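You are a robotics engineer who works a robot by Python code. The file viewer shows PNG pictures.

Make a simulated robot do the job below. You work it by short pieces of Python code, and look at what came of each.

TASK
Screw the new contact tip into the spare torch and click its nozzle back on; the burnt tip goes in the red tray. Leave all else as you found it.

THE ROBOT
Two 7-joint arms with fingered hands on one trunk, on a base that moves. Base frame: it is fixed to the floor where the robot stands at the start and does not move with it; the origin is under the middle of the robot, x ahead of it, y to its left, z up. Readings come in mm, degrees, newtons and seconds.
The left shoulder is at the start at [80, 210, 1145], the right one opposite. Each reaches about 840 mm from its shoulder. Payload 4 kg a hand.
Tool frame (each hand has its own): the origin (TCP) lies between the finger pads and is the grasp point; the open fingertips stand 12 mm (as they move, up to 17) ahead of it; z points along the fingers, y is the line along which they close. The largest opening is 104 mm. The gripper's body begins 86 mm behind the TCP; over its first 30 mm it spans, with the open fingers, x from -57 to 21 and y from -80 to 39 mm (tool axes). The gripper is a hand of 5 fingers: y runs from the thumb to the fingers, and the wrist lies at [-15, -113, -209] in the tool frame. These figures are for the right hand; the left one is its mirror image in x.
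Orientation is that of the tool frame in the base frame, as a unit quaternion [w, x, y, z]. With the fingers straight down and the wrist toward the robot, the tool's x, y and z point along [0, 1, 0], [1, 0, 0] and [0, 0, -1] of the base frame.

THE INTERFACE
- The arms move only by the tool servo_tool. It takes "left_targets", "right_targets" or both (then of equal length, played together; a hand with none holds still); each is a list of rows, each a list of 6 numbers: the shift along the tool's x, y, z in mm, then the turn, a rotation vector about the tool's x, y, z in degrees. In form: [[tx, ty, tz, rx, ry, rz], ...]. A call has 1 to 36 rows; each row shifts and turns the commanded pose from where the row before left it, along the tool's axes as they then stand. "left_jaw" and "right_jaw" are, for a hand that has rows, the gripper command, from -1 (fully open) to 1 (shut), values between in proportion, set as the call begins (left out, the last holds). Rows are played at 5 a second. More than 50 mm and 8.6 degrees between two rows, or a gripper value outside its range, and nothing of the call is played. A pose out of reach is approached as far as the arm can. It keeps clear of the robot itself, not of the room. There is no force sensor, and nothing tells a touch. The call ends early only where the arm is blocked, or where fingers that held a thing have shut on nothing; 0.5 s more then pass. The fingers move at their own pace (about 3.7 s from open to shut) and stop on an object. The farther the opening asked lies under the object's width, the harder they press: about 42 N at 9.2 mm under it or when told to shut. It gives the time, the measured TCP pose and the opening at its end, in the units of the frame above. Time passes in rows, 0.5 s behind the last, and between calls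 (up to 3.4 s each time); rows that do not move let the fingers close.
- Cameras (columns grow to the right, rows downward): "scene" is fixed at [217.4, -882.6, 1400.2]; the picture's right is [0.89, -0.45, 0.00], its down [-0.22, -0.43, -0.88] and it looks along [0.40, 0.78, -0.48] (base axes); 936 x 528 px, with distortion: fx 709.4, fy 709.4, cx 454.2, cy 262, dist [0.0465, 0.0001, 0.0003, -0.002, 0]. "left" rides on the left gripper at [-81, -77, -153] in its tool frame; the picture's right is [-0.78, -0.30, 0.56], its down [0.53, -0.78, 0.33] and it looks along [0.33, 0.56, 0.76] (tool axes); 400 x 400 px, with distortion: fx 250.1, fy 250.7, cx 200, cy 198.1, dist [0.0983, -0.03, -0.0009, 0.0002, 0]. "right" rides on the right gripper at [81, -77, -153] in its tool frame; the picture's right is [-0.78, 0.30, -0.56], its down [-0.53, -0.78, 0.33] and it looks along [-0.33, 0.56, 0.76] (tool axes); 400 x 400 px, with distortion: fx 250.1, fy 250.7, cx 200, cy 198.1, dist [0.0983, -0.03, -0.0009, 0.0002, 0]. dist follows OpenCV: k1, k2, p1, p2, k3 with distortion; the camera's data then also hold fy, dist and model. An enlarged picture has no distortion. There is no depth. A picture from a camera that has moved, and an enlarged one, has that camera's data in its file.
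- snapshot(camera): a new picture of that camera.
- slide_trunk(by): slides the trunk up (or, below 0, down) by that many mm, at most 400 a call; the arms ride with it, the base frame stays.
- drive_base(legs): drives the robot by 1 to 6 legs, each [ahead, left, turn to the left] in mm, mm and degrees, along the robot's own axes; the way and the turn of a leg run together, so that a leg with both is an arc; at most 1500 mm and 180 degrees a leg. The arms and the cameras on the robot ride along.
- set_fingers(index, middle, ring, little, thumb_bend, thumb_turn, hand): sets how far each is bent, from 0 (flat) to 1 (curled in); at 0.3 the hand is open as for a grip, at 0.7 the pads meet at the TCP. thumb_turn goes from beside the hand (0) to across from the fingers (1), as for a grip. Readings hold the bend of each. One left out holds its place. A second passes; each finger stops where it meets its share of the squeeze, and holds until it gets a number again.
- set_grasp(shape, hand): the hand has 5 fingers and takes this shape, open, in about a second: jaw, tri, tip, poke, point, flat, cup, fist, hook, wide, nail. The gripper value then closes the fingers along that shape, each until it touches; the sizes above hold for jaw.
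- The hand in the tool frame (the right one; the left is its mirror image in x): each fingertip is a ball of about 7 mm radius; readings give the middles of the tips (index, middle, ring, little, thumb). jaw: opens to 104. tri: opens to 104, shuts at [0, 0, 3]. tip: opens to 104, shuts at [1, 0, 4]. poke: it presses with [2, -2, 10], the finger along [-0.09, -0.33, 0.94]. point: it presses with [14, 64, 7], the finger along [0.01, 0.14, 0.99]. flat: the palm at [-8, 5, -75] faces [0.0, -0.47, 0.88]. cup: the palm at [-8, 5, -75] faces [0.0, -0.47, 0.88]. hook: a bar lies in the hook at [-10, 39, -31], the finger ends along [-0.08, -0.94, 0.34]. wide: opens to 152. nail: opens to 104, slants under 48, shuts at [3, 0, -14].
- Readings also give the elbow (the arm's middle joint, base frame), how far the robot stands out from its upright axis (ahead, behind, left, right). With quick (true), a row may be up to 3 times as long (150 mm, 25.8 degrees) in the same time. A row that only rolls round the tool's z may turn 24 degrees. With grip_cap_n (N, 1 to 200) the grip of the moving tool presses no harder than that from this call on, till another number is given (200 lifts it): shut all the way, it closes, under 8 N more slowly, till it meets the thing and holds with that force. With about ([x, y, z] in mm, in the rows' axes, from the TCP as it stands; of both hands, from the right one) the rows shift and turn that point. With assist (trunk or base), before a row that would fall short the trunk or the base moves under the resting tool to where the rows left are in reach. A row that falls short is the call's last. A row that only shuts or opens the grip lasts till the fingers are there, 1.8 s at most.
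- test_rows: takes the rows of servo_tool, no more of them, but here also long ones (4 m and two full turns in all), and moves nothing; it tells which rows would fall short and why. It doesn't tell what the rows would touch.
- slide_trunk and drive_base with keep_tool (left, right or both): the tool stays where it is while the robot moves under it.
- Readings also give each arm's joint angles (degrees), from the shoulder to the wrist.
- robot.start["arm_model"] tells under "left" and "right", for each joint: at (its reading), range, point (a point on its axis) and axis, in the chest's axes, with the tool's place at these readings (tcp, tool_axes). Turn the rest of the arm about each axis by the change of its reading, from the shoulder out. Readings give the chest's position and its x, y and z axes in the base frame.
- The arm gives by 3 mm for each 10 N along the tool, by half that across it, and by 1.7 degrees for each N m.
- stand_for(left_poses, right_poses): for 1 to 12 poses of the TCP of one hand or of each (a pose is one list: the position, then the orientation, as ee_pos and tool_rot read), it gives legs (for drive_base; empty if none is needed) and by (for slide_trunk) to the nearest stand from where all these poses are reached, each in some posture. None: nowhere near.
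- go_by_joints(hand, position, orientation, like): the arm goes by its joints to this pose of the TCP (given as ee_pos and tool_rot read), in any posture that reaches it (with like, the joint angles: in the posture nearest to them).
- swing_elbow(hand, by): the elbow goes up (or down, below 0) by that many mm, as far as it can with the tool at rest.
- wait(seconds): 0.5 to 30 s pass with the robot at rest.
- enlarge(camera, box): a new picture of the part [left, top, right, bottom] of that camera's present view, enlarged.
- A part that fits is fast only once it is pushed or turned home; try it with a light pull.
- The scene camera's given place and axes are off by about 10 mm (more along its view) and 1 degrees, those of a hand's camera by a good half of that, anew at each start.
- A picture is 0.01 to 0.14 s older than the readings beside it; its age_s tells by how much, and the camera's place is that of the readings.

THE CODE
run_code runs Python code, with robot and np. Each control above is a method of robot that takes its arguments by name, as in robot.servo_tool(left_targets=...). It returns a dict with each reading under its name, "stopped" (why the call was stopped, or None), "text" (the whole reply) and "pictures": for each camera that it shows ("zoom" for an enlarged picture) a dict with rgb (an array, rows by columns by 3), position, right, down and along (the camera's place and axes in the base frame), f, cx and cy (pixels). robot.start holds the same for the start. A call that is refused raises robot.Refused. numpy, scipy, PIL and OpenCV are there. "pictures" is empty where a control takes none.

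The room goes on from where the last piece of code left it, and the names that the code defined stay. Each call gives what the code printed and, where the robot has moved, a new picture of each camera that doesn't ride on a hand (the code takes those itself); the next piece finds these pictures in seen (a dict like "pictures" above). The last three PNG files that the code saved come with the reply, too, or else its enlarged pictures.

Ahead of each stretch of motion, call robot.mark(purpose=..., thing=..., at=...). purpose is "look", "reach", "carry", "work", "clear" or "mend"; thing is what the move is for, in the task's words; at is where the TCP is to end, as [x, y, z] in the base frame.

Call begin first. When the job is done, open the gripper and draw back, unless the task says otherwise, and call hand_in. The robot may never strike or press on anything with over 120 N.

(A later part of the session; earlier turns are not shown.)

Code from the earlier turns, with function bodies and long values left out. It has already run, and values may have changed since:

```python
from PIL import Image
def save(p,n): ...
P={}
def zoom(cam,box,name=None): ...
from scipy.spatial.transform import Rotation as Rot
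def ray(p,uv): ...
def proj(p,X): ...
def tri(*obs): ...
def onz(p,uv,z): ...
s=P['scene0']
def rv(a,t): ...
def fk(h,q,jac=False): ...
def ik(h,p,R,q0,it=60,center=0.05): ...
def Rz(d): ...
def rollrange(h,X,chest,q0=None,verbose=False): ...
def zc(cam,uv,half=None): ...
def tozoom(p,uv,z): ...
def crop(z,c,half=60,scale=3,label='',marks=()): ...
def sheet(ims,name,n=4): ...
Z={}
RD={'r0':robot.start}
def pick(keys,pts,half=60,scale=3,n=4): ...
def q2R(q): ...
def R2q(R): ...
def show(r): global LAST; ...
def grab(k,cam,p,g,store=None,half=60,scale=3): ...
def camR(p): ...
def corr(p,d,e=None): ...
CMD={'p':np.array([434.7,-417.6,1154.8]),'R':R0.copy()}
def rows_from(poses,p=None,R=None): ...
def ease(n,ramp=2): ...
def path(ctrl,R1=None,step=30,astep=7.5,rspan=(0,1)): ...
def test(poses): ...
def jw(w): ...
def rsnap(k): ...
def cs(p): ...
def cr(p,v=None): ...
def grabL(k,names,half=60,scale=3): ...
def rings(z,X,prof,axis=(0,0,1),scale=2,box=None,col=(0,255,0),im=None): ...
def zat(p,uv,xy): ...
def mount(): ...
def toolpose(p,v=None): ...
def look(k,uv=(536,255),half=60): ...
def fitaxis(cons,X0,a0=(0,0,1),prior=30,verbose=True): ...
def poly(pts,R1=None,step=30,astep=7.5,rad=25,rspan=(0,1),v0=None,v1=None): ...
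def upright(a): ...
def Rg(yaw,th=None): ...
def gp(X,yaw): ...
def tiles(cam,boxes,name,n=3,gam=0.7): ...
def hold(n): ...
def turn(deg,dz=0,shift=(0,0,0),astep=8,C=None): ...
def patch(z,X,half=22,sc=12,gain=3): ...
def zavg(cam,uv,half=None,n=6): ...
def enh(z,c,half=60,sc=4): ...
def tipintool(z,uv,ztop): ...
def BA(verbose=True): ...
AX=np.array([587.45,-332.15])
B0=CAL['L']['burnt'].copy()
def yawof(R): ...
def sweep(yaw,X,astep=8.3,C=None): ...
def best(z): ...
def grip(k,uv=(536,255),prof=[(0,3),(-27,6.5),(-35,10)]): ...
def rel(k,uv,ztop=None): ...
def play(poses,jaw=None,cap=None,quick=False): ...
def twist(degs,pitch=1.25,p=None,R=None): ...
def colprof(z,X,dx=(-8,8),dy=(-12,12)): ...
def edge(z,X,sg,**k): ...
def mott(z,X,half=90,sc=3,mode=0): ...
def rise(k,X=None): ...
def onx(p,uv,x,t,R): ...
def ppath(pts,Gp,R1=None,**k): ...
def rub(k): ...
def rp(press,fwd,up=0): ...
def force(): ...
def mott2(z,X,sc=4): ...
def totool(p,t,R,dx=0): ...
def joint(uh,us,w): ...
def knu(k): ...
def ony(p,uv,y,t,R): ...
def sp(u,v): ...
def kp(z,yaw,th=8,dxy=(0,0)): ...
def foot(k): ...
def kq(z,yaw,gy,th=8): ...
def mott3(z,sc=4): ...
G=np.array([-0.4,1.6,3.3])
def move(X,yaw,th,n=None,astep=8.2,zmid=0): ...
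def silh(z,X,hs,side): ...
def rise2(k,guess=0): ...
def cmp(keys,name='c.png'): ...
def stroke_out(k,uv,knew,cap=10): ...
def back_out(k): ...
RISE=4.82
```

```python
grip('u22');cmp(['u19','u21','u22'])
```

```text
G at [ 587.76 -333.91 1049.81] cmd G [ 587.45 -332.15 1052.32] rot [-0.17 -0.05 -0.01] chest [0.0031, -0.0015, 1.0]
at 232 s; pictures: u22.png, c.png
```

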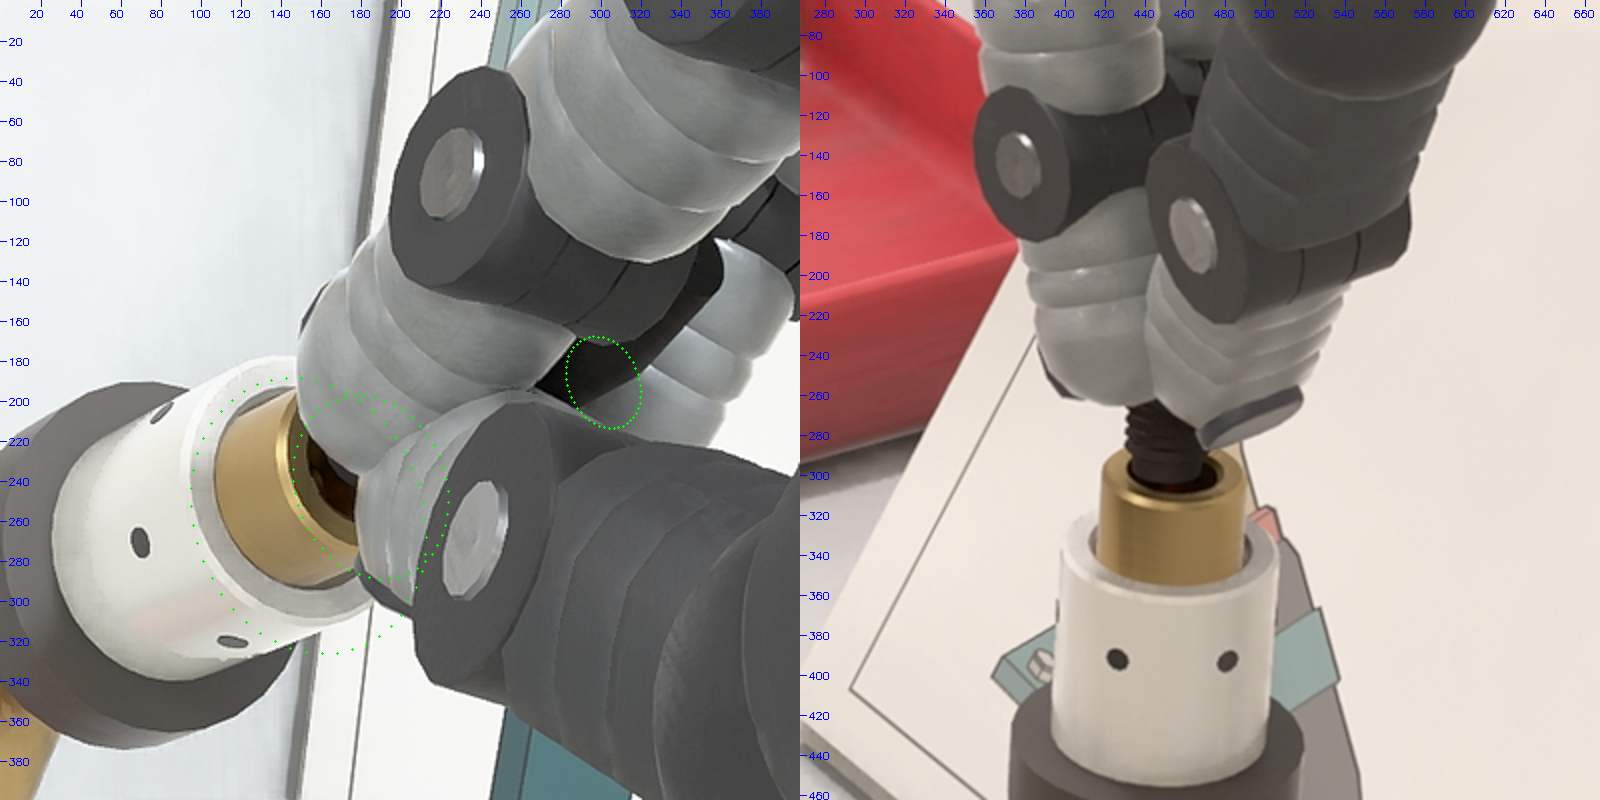

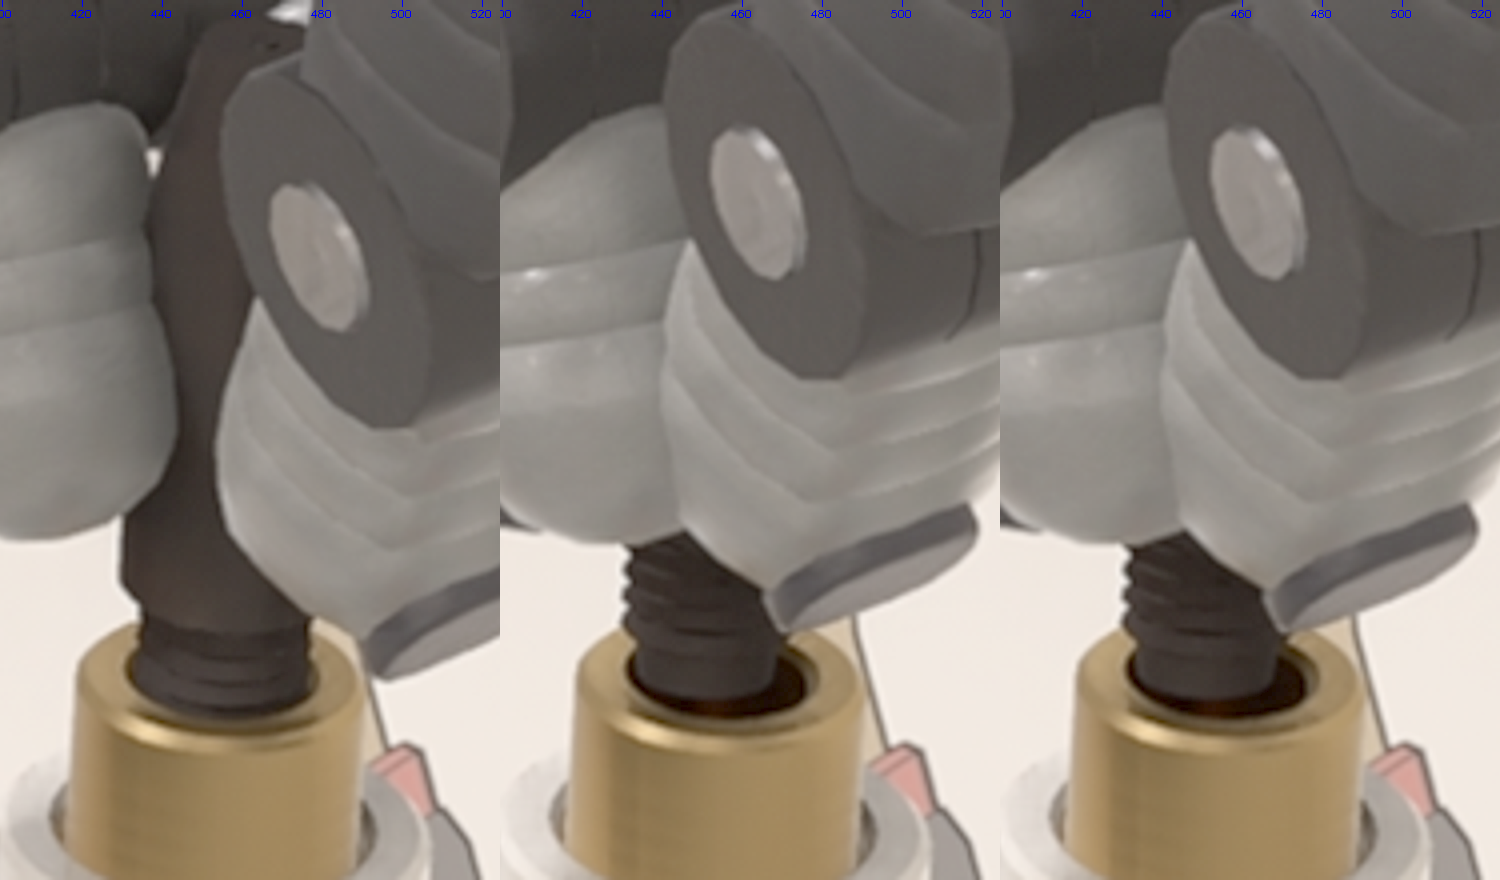

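```python
d=CMD['R'][:,1].copy();d[2]=0
p0=CMD['p'].copy();R=CMD['R'];p1=p0+1.8*d+[0,0,-3.0]
robot.mark(purpose='mend',thing='burnt tip',at=p1.tolist())
play([(p0+(p1-p0)*a,R) for a in (.5,1,1)],jaw=jw(8.5),cap=4);grip('u23');cmp(['u19','u21','u23'])
```

```text
t 233.2 stopped None pos [588.5, -333.3, 1048.8] yaw 80.0 z [0.015, 0.085, -0.996] w 8.1
 tips [[9.5, 12.1, 4.0], [-7.7, 10.7, 4.5], [-25.2, -7.0, -55.7], [-36.8, -7.5, -61.6], [0.2, -12.0, 2.8]] bend [0.67, 0.67, 0.95, 0.96, 0.67, 1.0]
 q [44.6, 84.4, -81.3, 36.2, 121.5, -89.6, -89.0] elbow [276.9, -438.3, 1244.3] chest [3.8, -1.7, 1275.8]
 G at [ 588.66 -330.69 1045.51] cmd G [ 587.76 -330.38 1049.32] rot [-0.07 -0.02 -0.07] chest [0.0031, -0.0015, 1.0]
at 233 s; pictures: scene, u23.png, c.png
```

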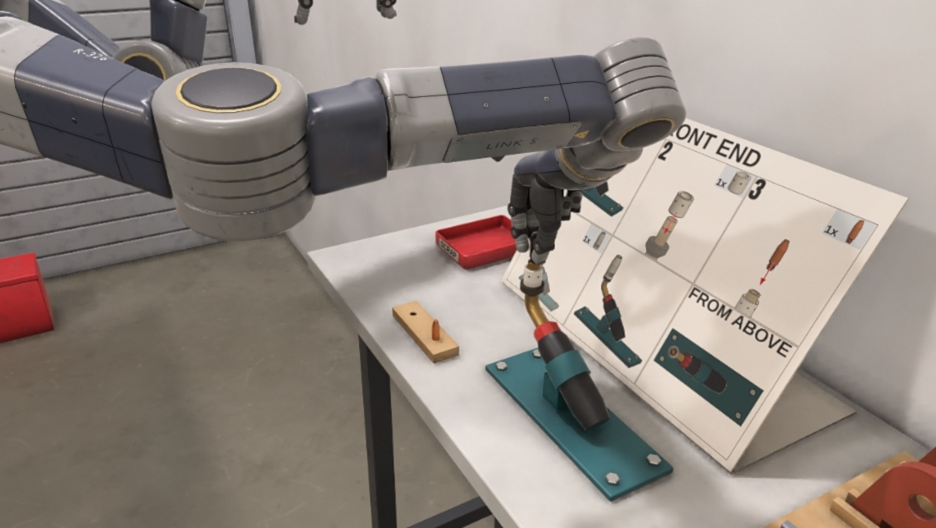

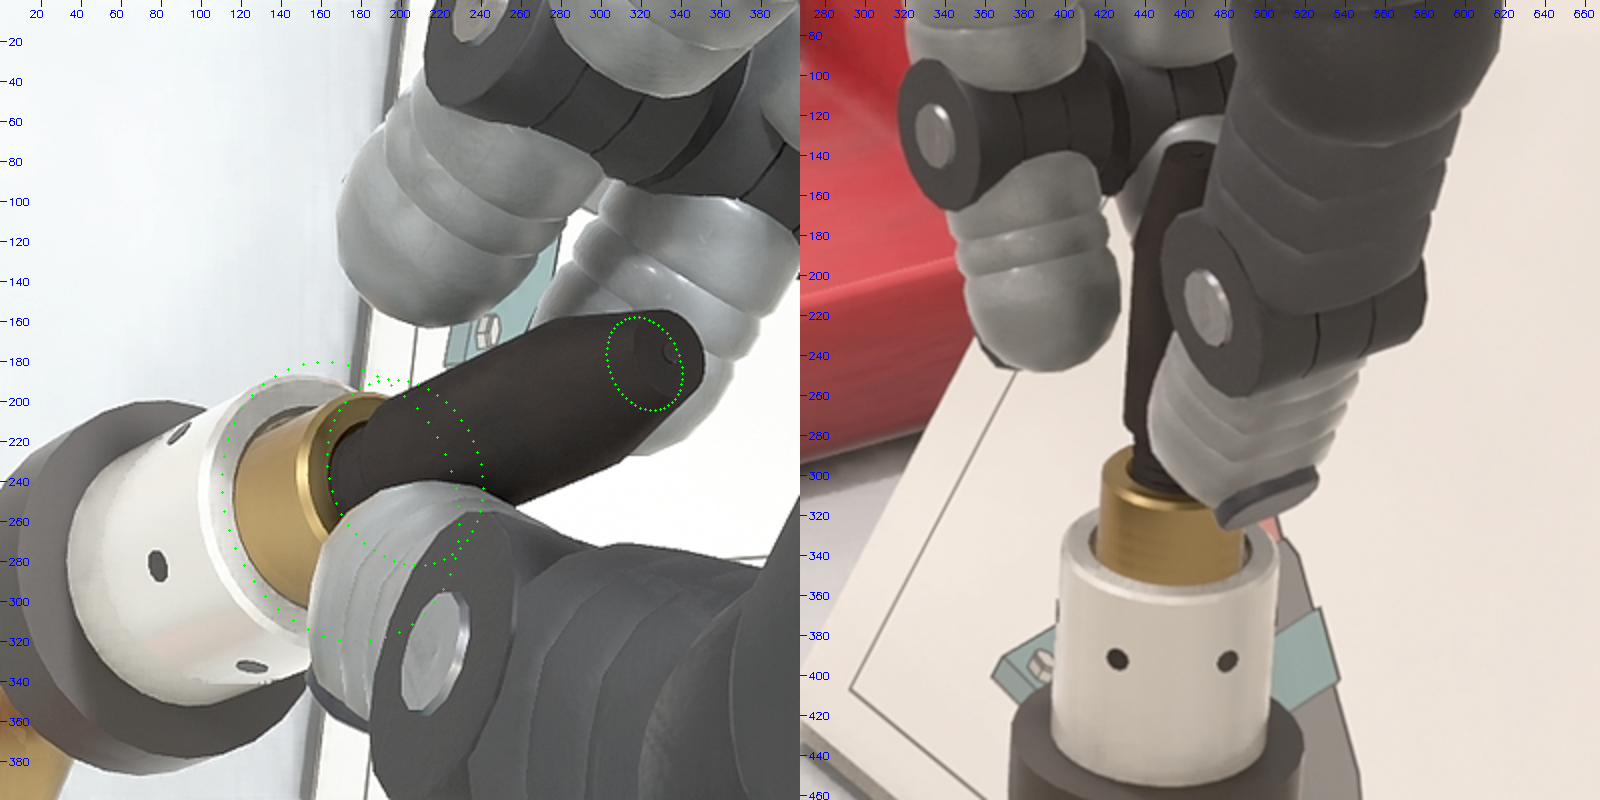

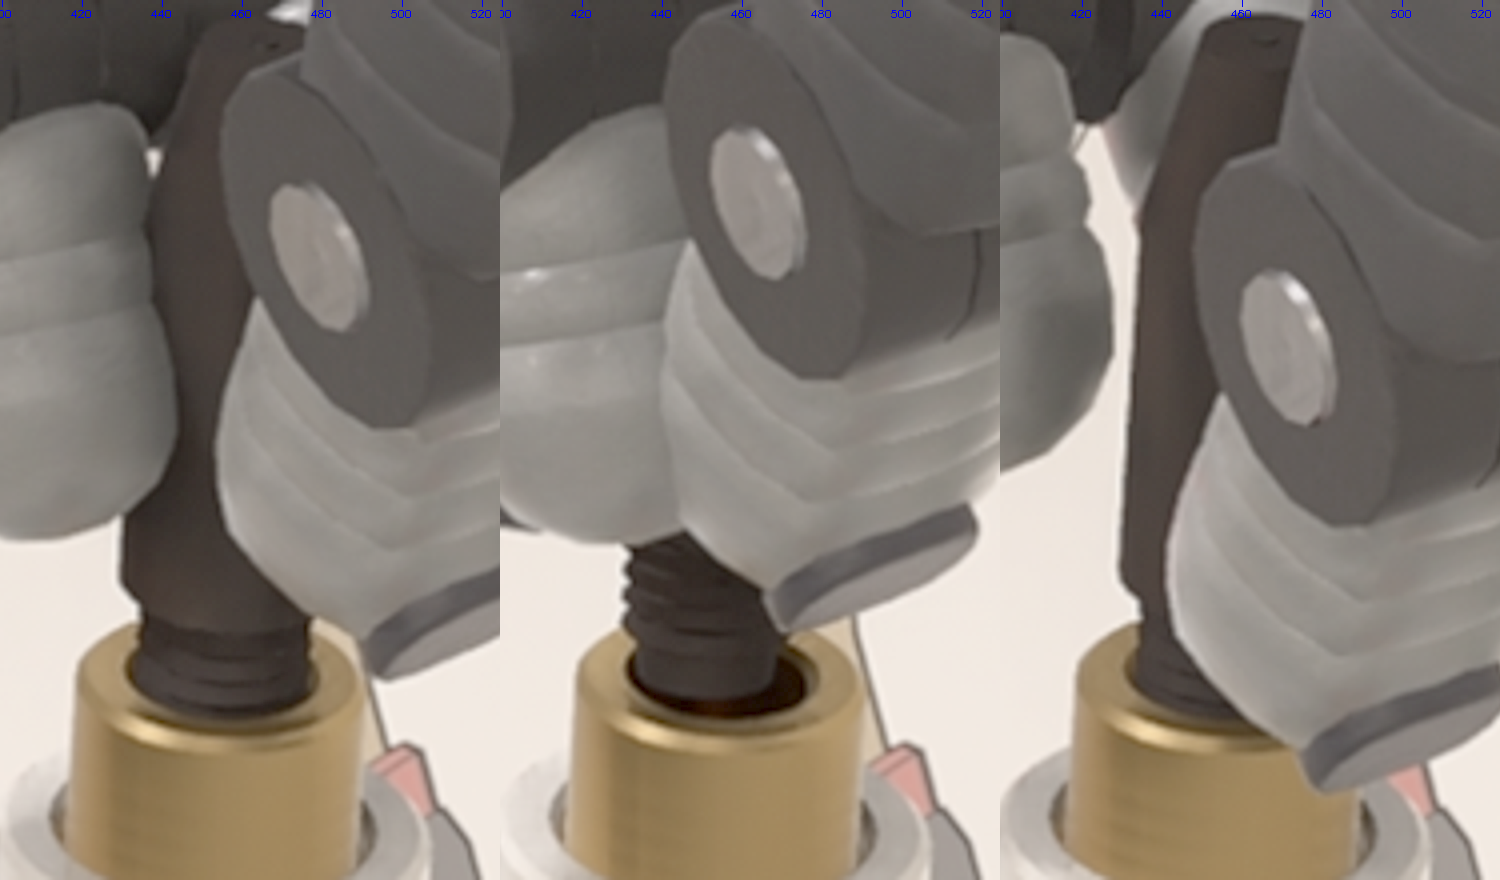

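```python
p0=CMD['p'].copy();R=CMD['R'];p1=p0-0.8*d+[0,0,2.0]
robot.mark(purpose='work',thing='burnt tip',at=(p1+[0,0,8]).tolist())
CMD['p']=p1;ps=[(p1,R)]*6;CMD['p']=p0
C=np.array([*AX,0])
ps+=[(C+Rz(a)@(p1-C)+[0,0,z],Rz(a)@R) for a,z in [(2,1),(4,3),(5,5.5),(5,8)]]
play(ps,jaw=1,cap=4);grip('u24');cmp(['u21','u23','u24'])
```

```text
t 235.7 stopped None pos [588.3, -333.5, 1060.5] yaw 84.8 z [0.002, 0.088, -0.996] w 0.1
 tips [[8.0, 8.0, 4.2], [-8.8, 5.5, 4.6], [-25.1, -6.1, -60.5], [-37.0, -6.7, -67.4], [-0.3, -9.0, 4.1]] bend [0.69, 0.7, 0.99, 1.0, 0.7, 1.0]
 q [41.2, 86.0, -80.4, 30.1, 121.5, -95.3, -94.0] elbow [290.7, -421.6, 1252.0] chest [4.1, -2.0, 1275.8]
 G at [ 588.96 -331.82 1057.26] cmd G [ 587.54 -331.16 1059.32] rot [ 0.04  0.21 -0.16] chest [0.0033, -0.0018, 1.0]
at 236 s; pictures: scene, u24.png, c.png
```

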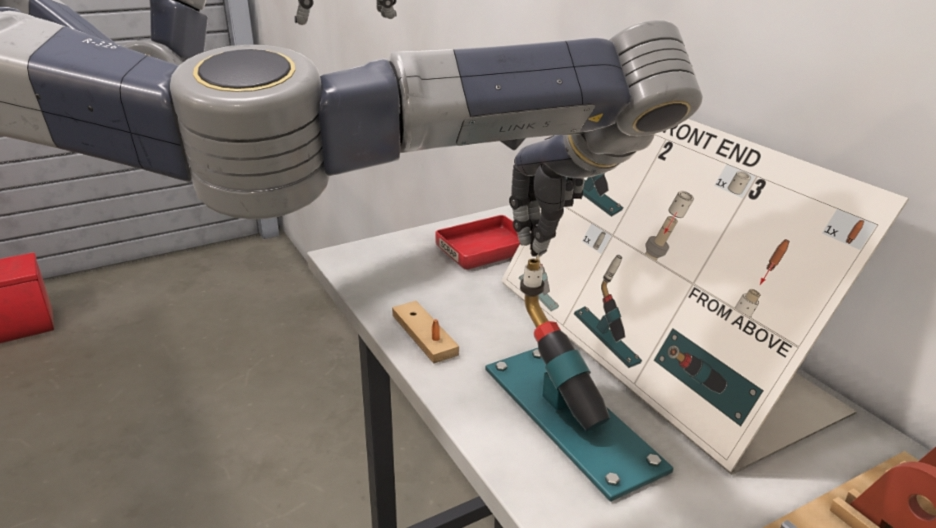

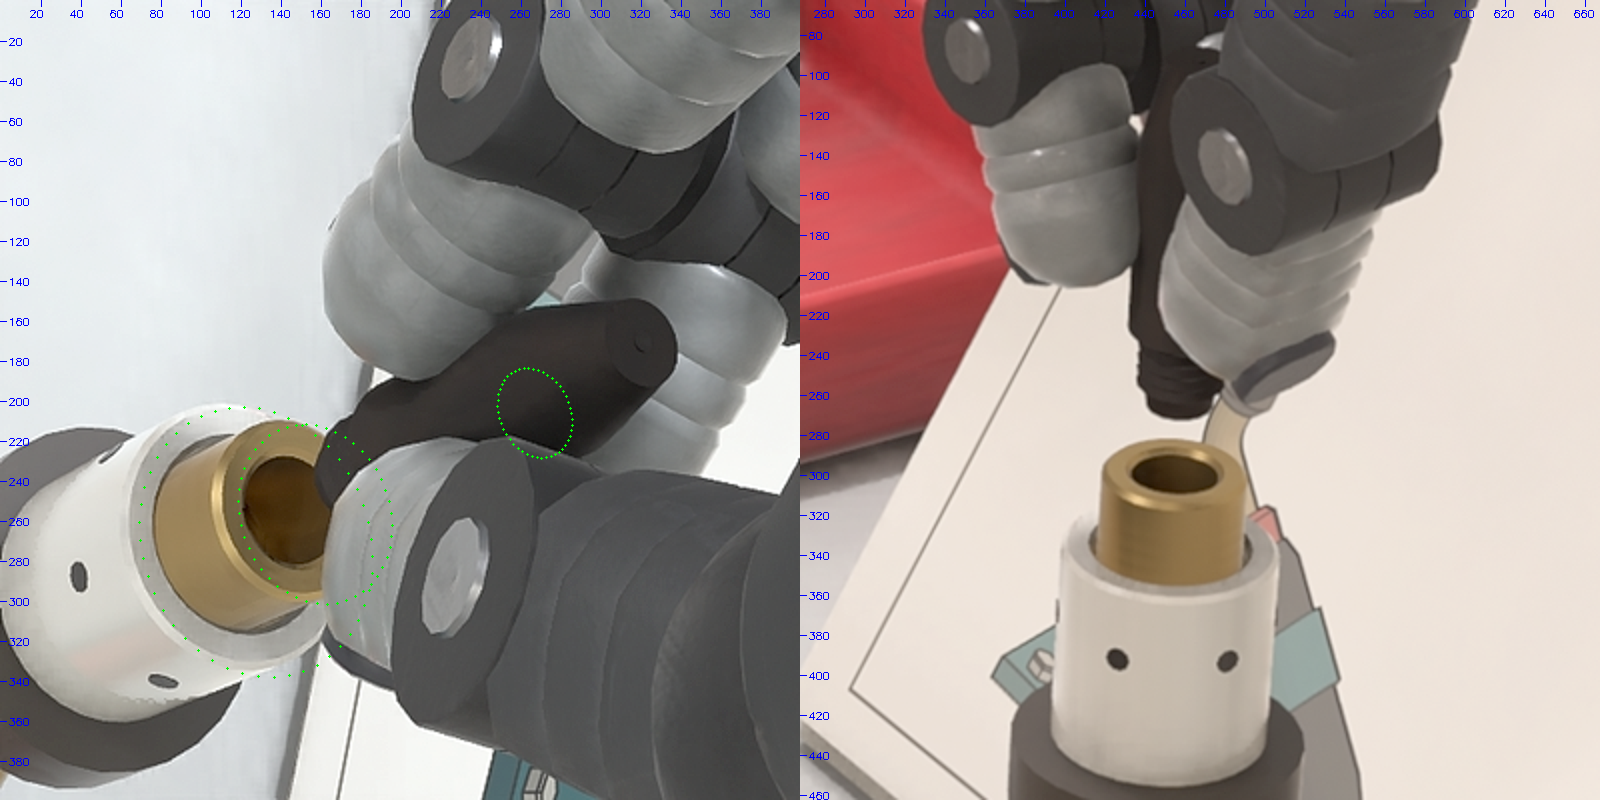

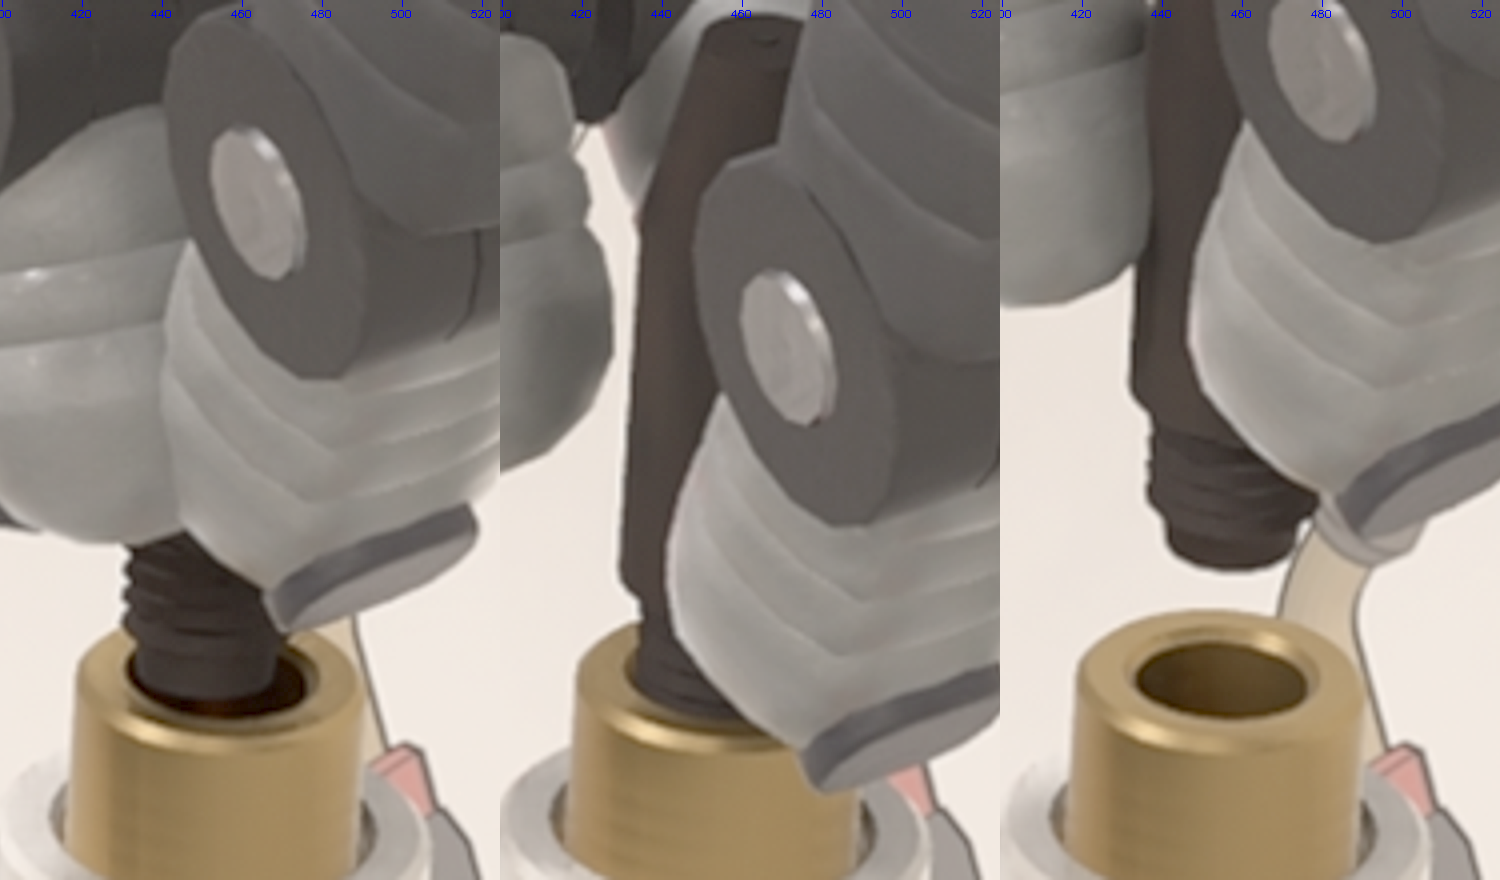

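```python
ps=ppath([[587,-331,1095],[600,-200,1080],[668,-45,1020],[675,-32,965]],G,Rg(10),step=28,rad=[20,60,45],rspan=(0.05,0.85))
print(len(ps));test(ps)
robot.mark(purpose='carry',thing='burnt tip',at=gp([675,-32,906],10)[0].tolist())
play(ps);p=rsnap('t0');save(zc('scene',(480,230),60),'c.png')
```

```text
16
every row is in reach
right fingertips at the last pose, as now bent (base frame): [[680.0, -24.0, 962.0], [682.0, -42.0, 961.0], [667.0, -61.0, 1025.0], [667.0, -73.0, 1031.0], [665.0, -36.0, 960.0]]
t 239.8 stopped None pos [674.0, -32.9, 965.8] yaw 9.9 z [0.084, 0.01, -0.996] w 0.1
 tips [[9.4, 9.8, 3.8], [-9.4, 5.6, 4.6], [-25.1, -6.1, -60.5], [-37.0, -6.7, -67.4], [0.0, -8.5, 3.2]] bend [0.68, 0.7, 0.99, 1.0, 0.7, 1.0]
 q [11.0, 90.0, -114.9, 60.8, 63.2, -39.9, 61.7] elbow [371.7, -286.6, 1282.1] chest [3.3, -1.1, 1272.8]
cam in tool [  82.    -77.66 -153.1 ] vs cmd [  81.71  -76.62 -150.5 ]
at 240 s; pictures: scene, right.png, c.png
```

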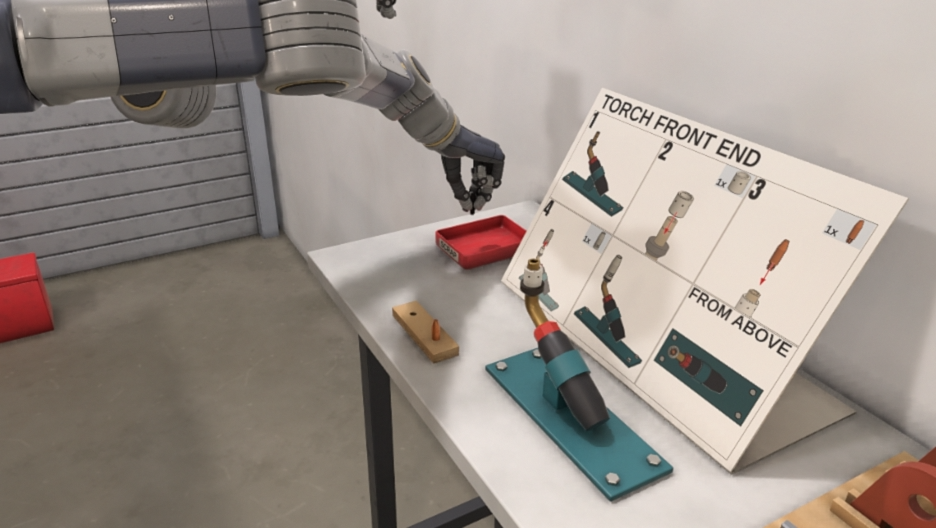

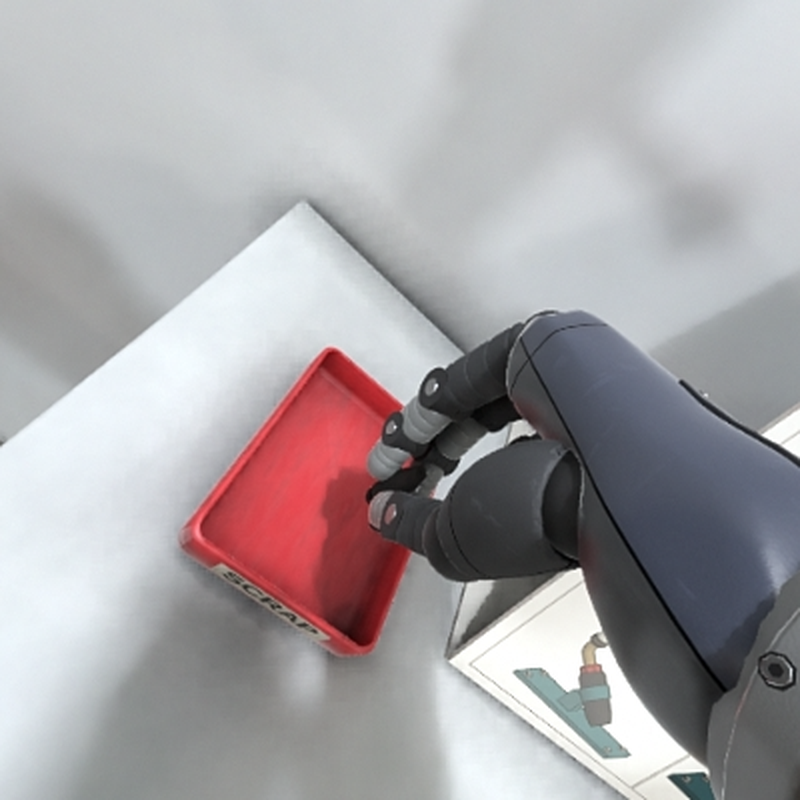

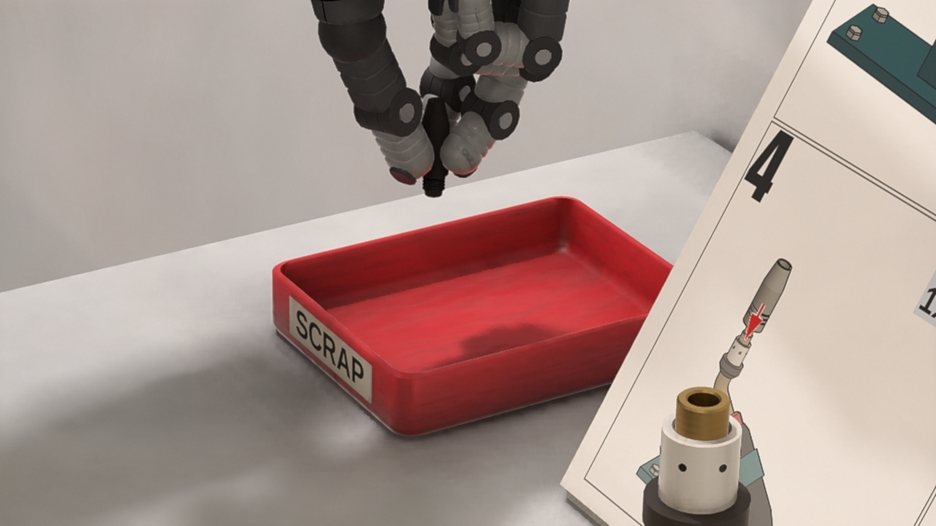

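```python
zs=zc('scene',(480,230),60);p=P['t0']
for us,ur in [((276,268),(91,268)),((566,197),(166,174)),((404,376),(185,325)),((566,246),(161,185))]:
    print(tri((cs(zs),us),(cr(p),ur)))
print('bottom of tip',zat(cs(zs),(434,195),(675,-33)))
tiles('right',[[210,270,280,340],[200,190,280,270]],'c.png',n=2)
```

```text
(array([635.6 ,  16.16, 902.23]), [2.61, 2.61])
(array([760.68,  17.93, 904.12]), [0.02, 0.02])
(array([639.71, -80.06, 904.71]), [0.29, 0.29])
(array([758.29,  12.76, 886.3 ]), [0.11, 0.11])
bottom of tip [675.58 -33.32 944.53]
at 240 s; pictures: c.png
```

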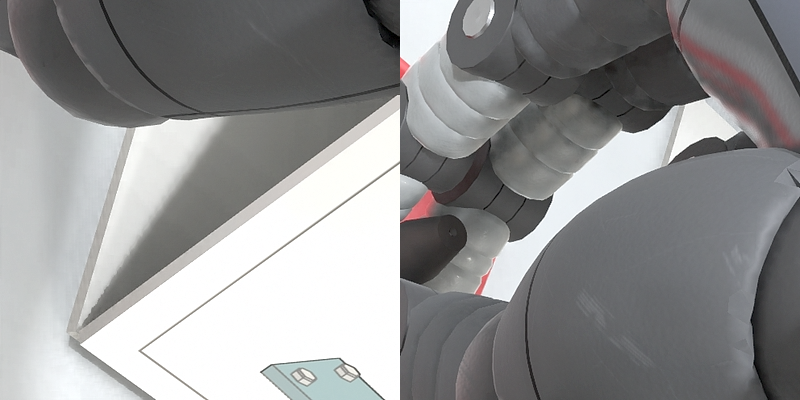

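```python
robot.mark(purpose='carry',thing='burnt tip',at=gp([692,-32,906.5],10)[0].tolist())
play(ppath([[690,-32,935],[692,-32,906.5]],G,step=16,v1=3))
p=rsnap('t1');save(zc('scene',(480,230),60),'c.png');tiles('right',[[210,230,330,350],[190,120,330,260]],'d.png',n=2)
```

```text
t 241.4 stopped None pos [691.5, -35.4, 907.1] yaw 10.0 z [0.083, 0.011, -0.997] w 0.1
 tips [[9.4, 9.8, 3.8], [-9.4, 5.6, 4.6], [-25.1, -6.1, -60.5], [-37.0, -6.7, -67.4], [0.0, -8.5, 3.2]] bend [0.68, 0.7, 0.99, 1.0, 0.7, 1.0]
 q [6.8, 81.5, -116.2, 49.0, 61.7, -33.8, 58.8] elbow [371.9, -266.0, 1238.3] chest [2.6, 0.1, 1274.9]
cam in tool [  83.29  -76.03 -154.14] vs cmd [  80.1   -74.88 -151.55]
at 241 s; pictures: scene, right.png, c.png, d.png
```

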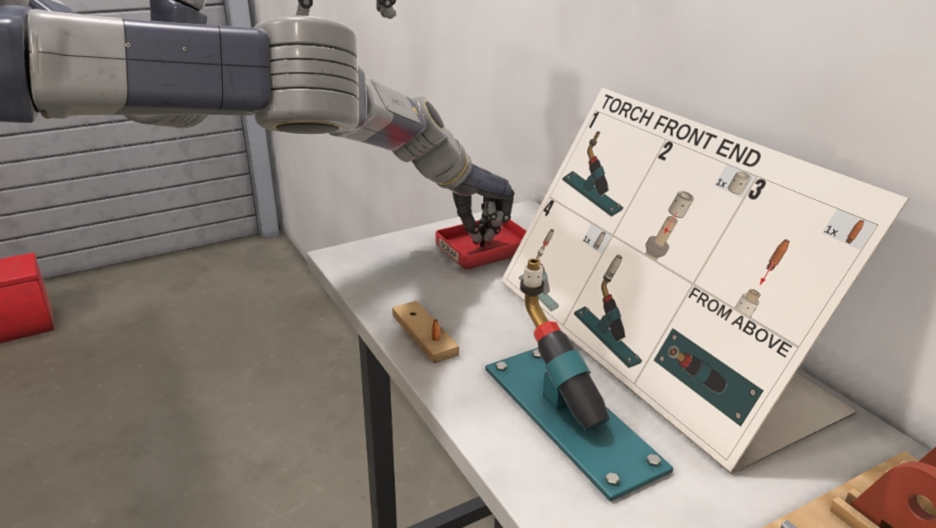

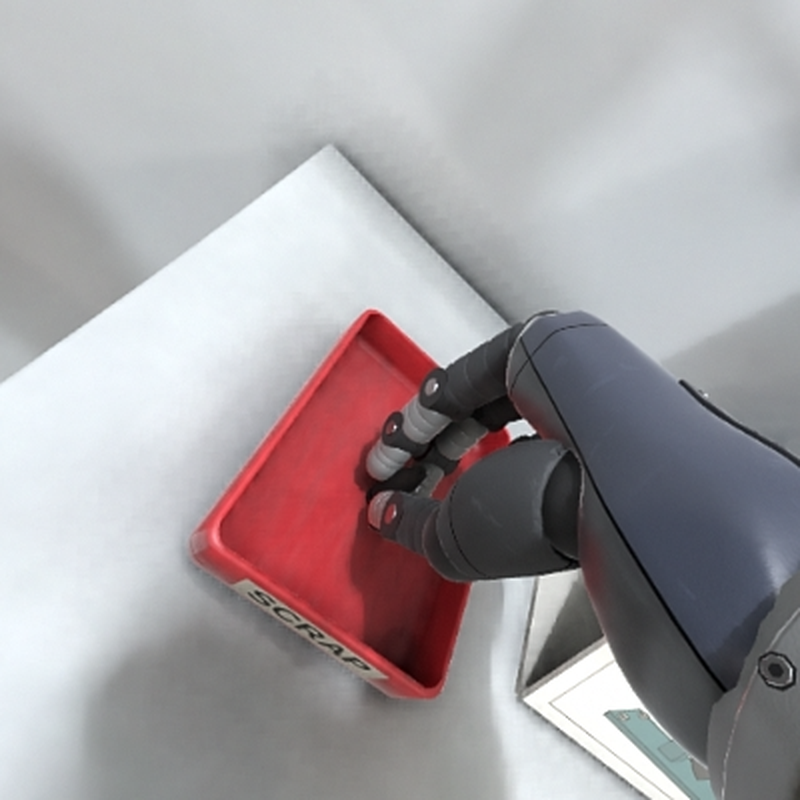

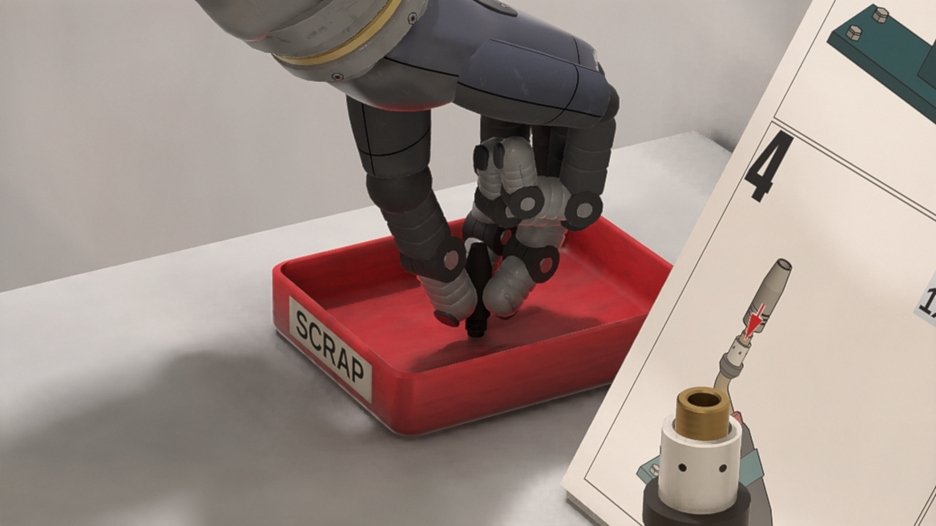

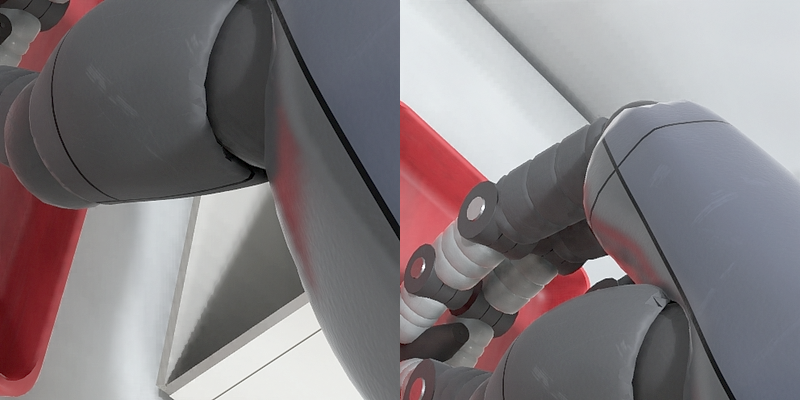

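```python
NT=np.array([514.8,-236.2,921.4])
robot.mark(purpose='clear',thing='burnt tip',at=gp([688,-34,965],10)[0].tolist())
play(hold(2)+ppath([[691,-32,935]],G,step=14,v0=5,v1=14),jaw=jw(22))
robot.mark(purpose='reach',thing='new contact tip',at=gp([NT[0],NT[1],907.5],0)[0].tolist())
play(ppath([[680,-45,975],[NT[0]+6,NT[1]+8,980],[NT[0],NT[1],940]],G,Rg(0),step=32,rad=[25,40],v0=14,v1=5))
p=rsnap('n0');z=zavg('right',proj(cr(p),NT),33,2);zs=zavg('scene',proj(cs(s),NT+[0,0,5]),None,2);Z['n0','r']=z;Z['n0','s']=zs
print(best(z))
TP=[(0,3),(-9,5),(-27,5)]
Image.fromarray(np.hstack([rings(cr(z),NT,TP,im=crop(z,(200,200),200,2)),rings(cs(zs),NT,TP,box=(268,63,668,463))])).save('c.png')
```

```text
t 243.8 stopped None pos [689.0, -34.0, 933.3] yaw 9.9 z [0.084, 0.01, -0.996] w 23.0
 tips [[8.5, 17.3, 3.9], [-9.1, 18.5, 3.7], [-24.7, -7.7, -56.6], [-36.4, -8.2, -61.6], [0.0, -18.8, 3.2]] bend [0.61, 0.61, 0.95, 0.96, 0.61, 1.0]
 q [8.3, 84.5, -114.5, 52.8, 62.4, -36.7, 58.3] elbow [372.3, -273.5, 1254.4] chest [2.4, 0.1, 1274.9]
t 246.8 stopped None pos [513.1, -238.7, 939.0] yaw 0.2 z [0.09, 0.0, -0.996] w 23.0
 tips [[8.5, 17.3, 3.9], [-9.1, 18.5, 3.7], [-25.1, -6.8, -55.6], [-36.4, -8.2, -61.6], [0.0, -18.8, 3.2]] bend [0.61, 0.61, 0.95, 0.96, 0.61, 1.0]
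 q [55.2, 91.5, -122.3, 105.4, 30.2, -42.3, 86.4] elbow [236.3, -466.5, 1292.8] chest [3.6, -1.1, 1274.6]
cam in tool [  82.26  -78.11 -152.2 ] vs cmd [  79.    -79.14 -147.81]
(array([ 511.4 , -238.27,  937.98]), array([[-0.  ,  1.  ,  0.09],
       [ 1.  ,  0.  , -0.  ],
       [-0.  ,  0.09, -1.  ]]), array([ 512.25, -238.49,  938.49]))
at 247 s; pictures: scene, right.png, c.png
```

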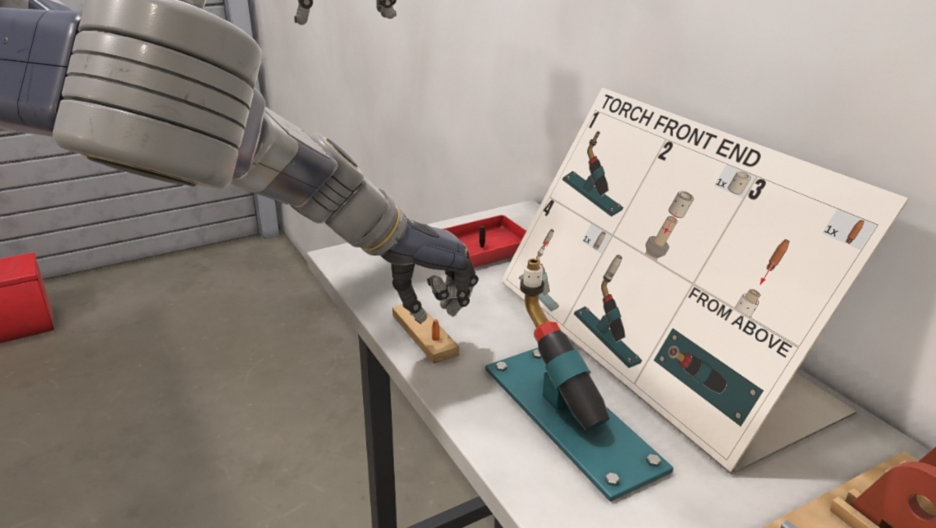

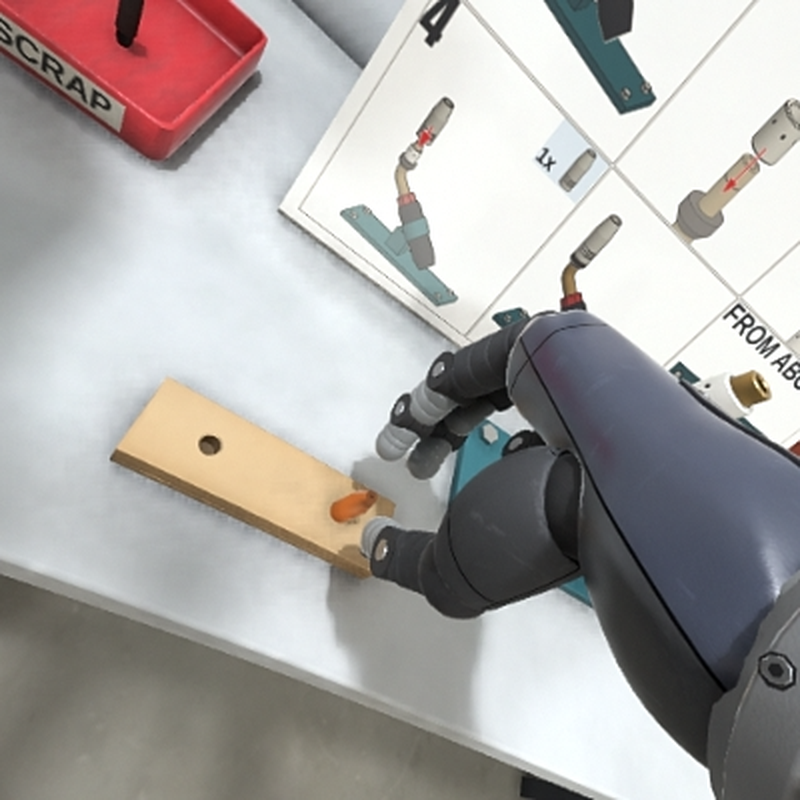

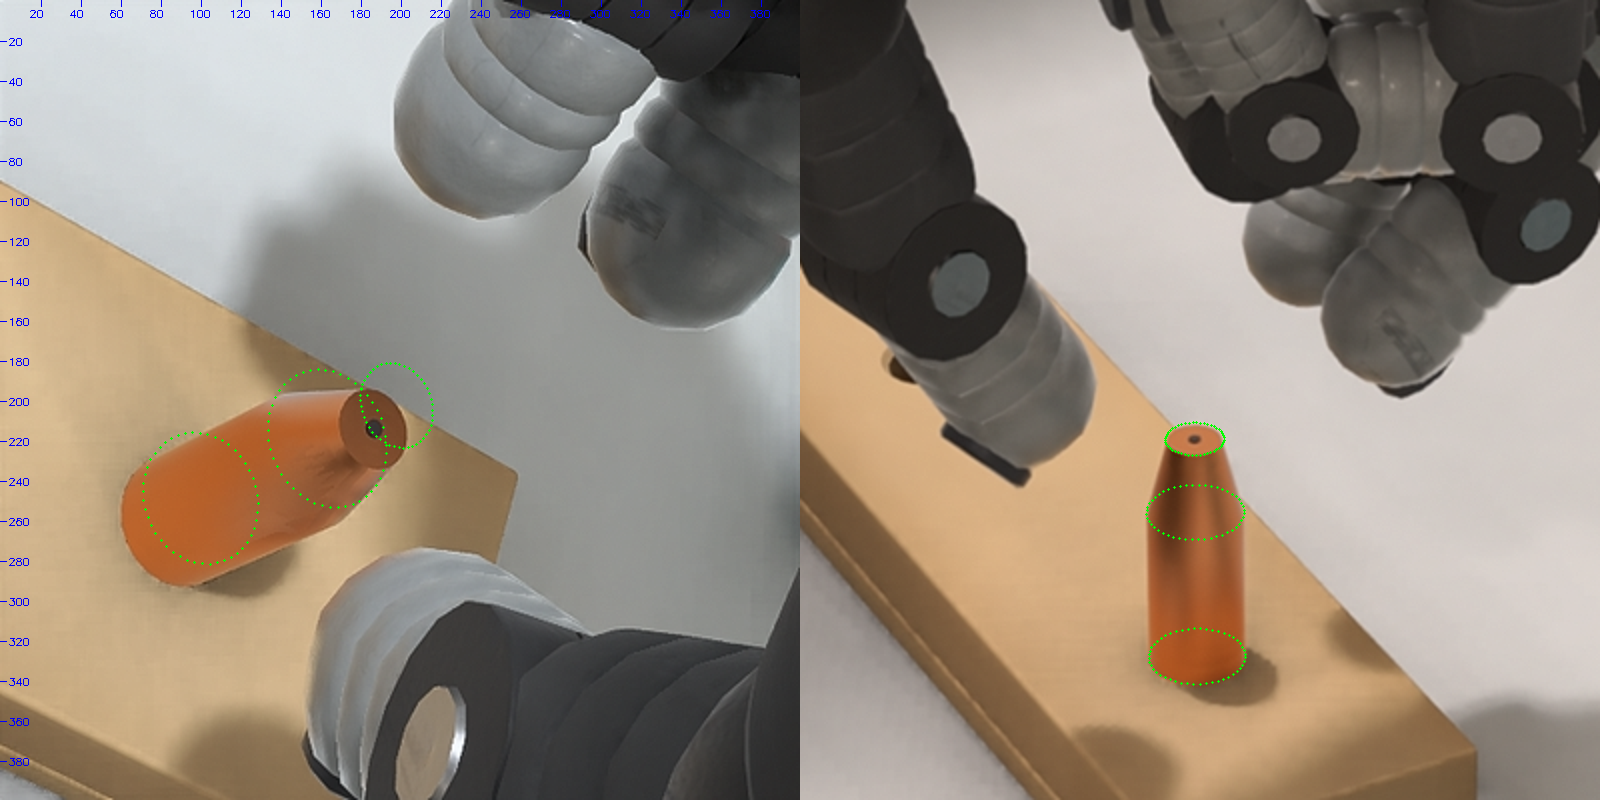

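```python
Z['n0','grip']=z
for zt in (920.4,921.4,922.4): d=rel('n0',(374,428),zt)
d=rel('n0',(374,428),921.4)
def grip2(k,X,prof=TP,half=33):
    p=robot.snapshot(camera='right')['pictures']['right'];P[k]=p;RD[k]=LAST
    z=zavg('right',(190,243),half,2);Z[k,'grip']=z;zs=zavg('scene',proj(cs(s),np.array(X)-[0,0,15]),None,3);Z['s',k]=zs
    t,R,tb=best(z);print(' G at',tb+R@G,'cmd G',CMD['p']+CMD['R']@G,'rot',np.degrees(Rot.from_matrix(R@CMD['R'].T).as_rotvec()),'chest',LAST['chest axes'][2])
    Y=t+R@G;Y[2]=X[2]+t[2]-tb[2]
    a=rings(cr(z),Y,prof,im=crop(z,(200,200),200,2));b=crop(zs,(468,263),200,2)
    Image.fromarray((255*(np.hstack([a,b])/255.)**.75).astype(np.uint8)).save(k+'.png');return tb,R
X=np.array([NT[0],NT[1],908.5])+0.7*d
play(ppath([X],G,step=12,v0=6,v1=3));grip2('n1',NT)
```

```text
tip - G: base [-0.1   2.85  0.  ] tool [ 2.85 -0.09 -0.01]
 tip - G: base [-0.66  3.34  0.  ] tool [ 3.34 -0.65 -0.06]
 tip - G: base [-1.22  3.83  0.  ] tool [ 3.83 -1.2  -0.11]
 tip - G: base [-0.66  3.34  0.  ] tool [ 3.34 -0.65 -0.06]
t 248.0 stopped None pos [514.1, -235.1, 909.0] yaw 0.3 z [0.09, -0.003, -0.996] w 23.0
 tips [[8.5, 17.3, 3.9], [-9.1, 18.5, 3.7], [-25.1, -6.8, -55.6], [-36.4, -8.2, -61.6], [0.0, -18.8, 3.2]] bend [0.61, 0.61, 0.95, 0.96, 0.61, 1.0]
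 q [54.8, 85.3, -123.8, 102.1, 24.6, -42.5, 87.0] elbow [237.3, -466.0, 1264.2] chest [3.6, -1.0, 1274.6]
 G at [ 515.8  -234.88  905.87] cmd G [ 514.34 -233.86  908.5 ] rot [-0.16 -0.19  0.17] chest [0.0027, -0.0014, 1.0]
at 248 s; pictures: scene, n1.png
```

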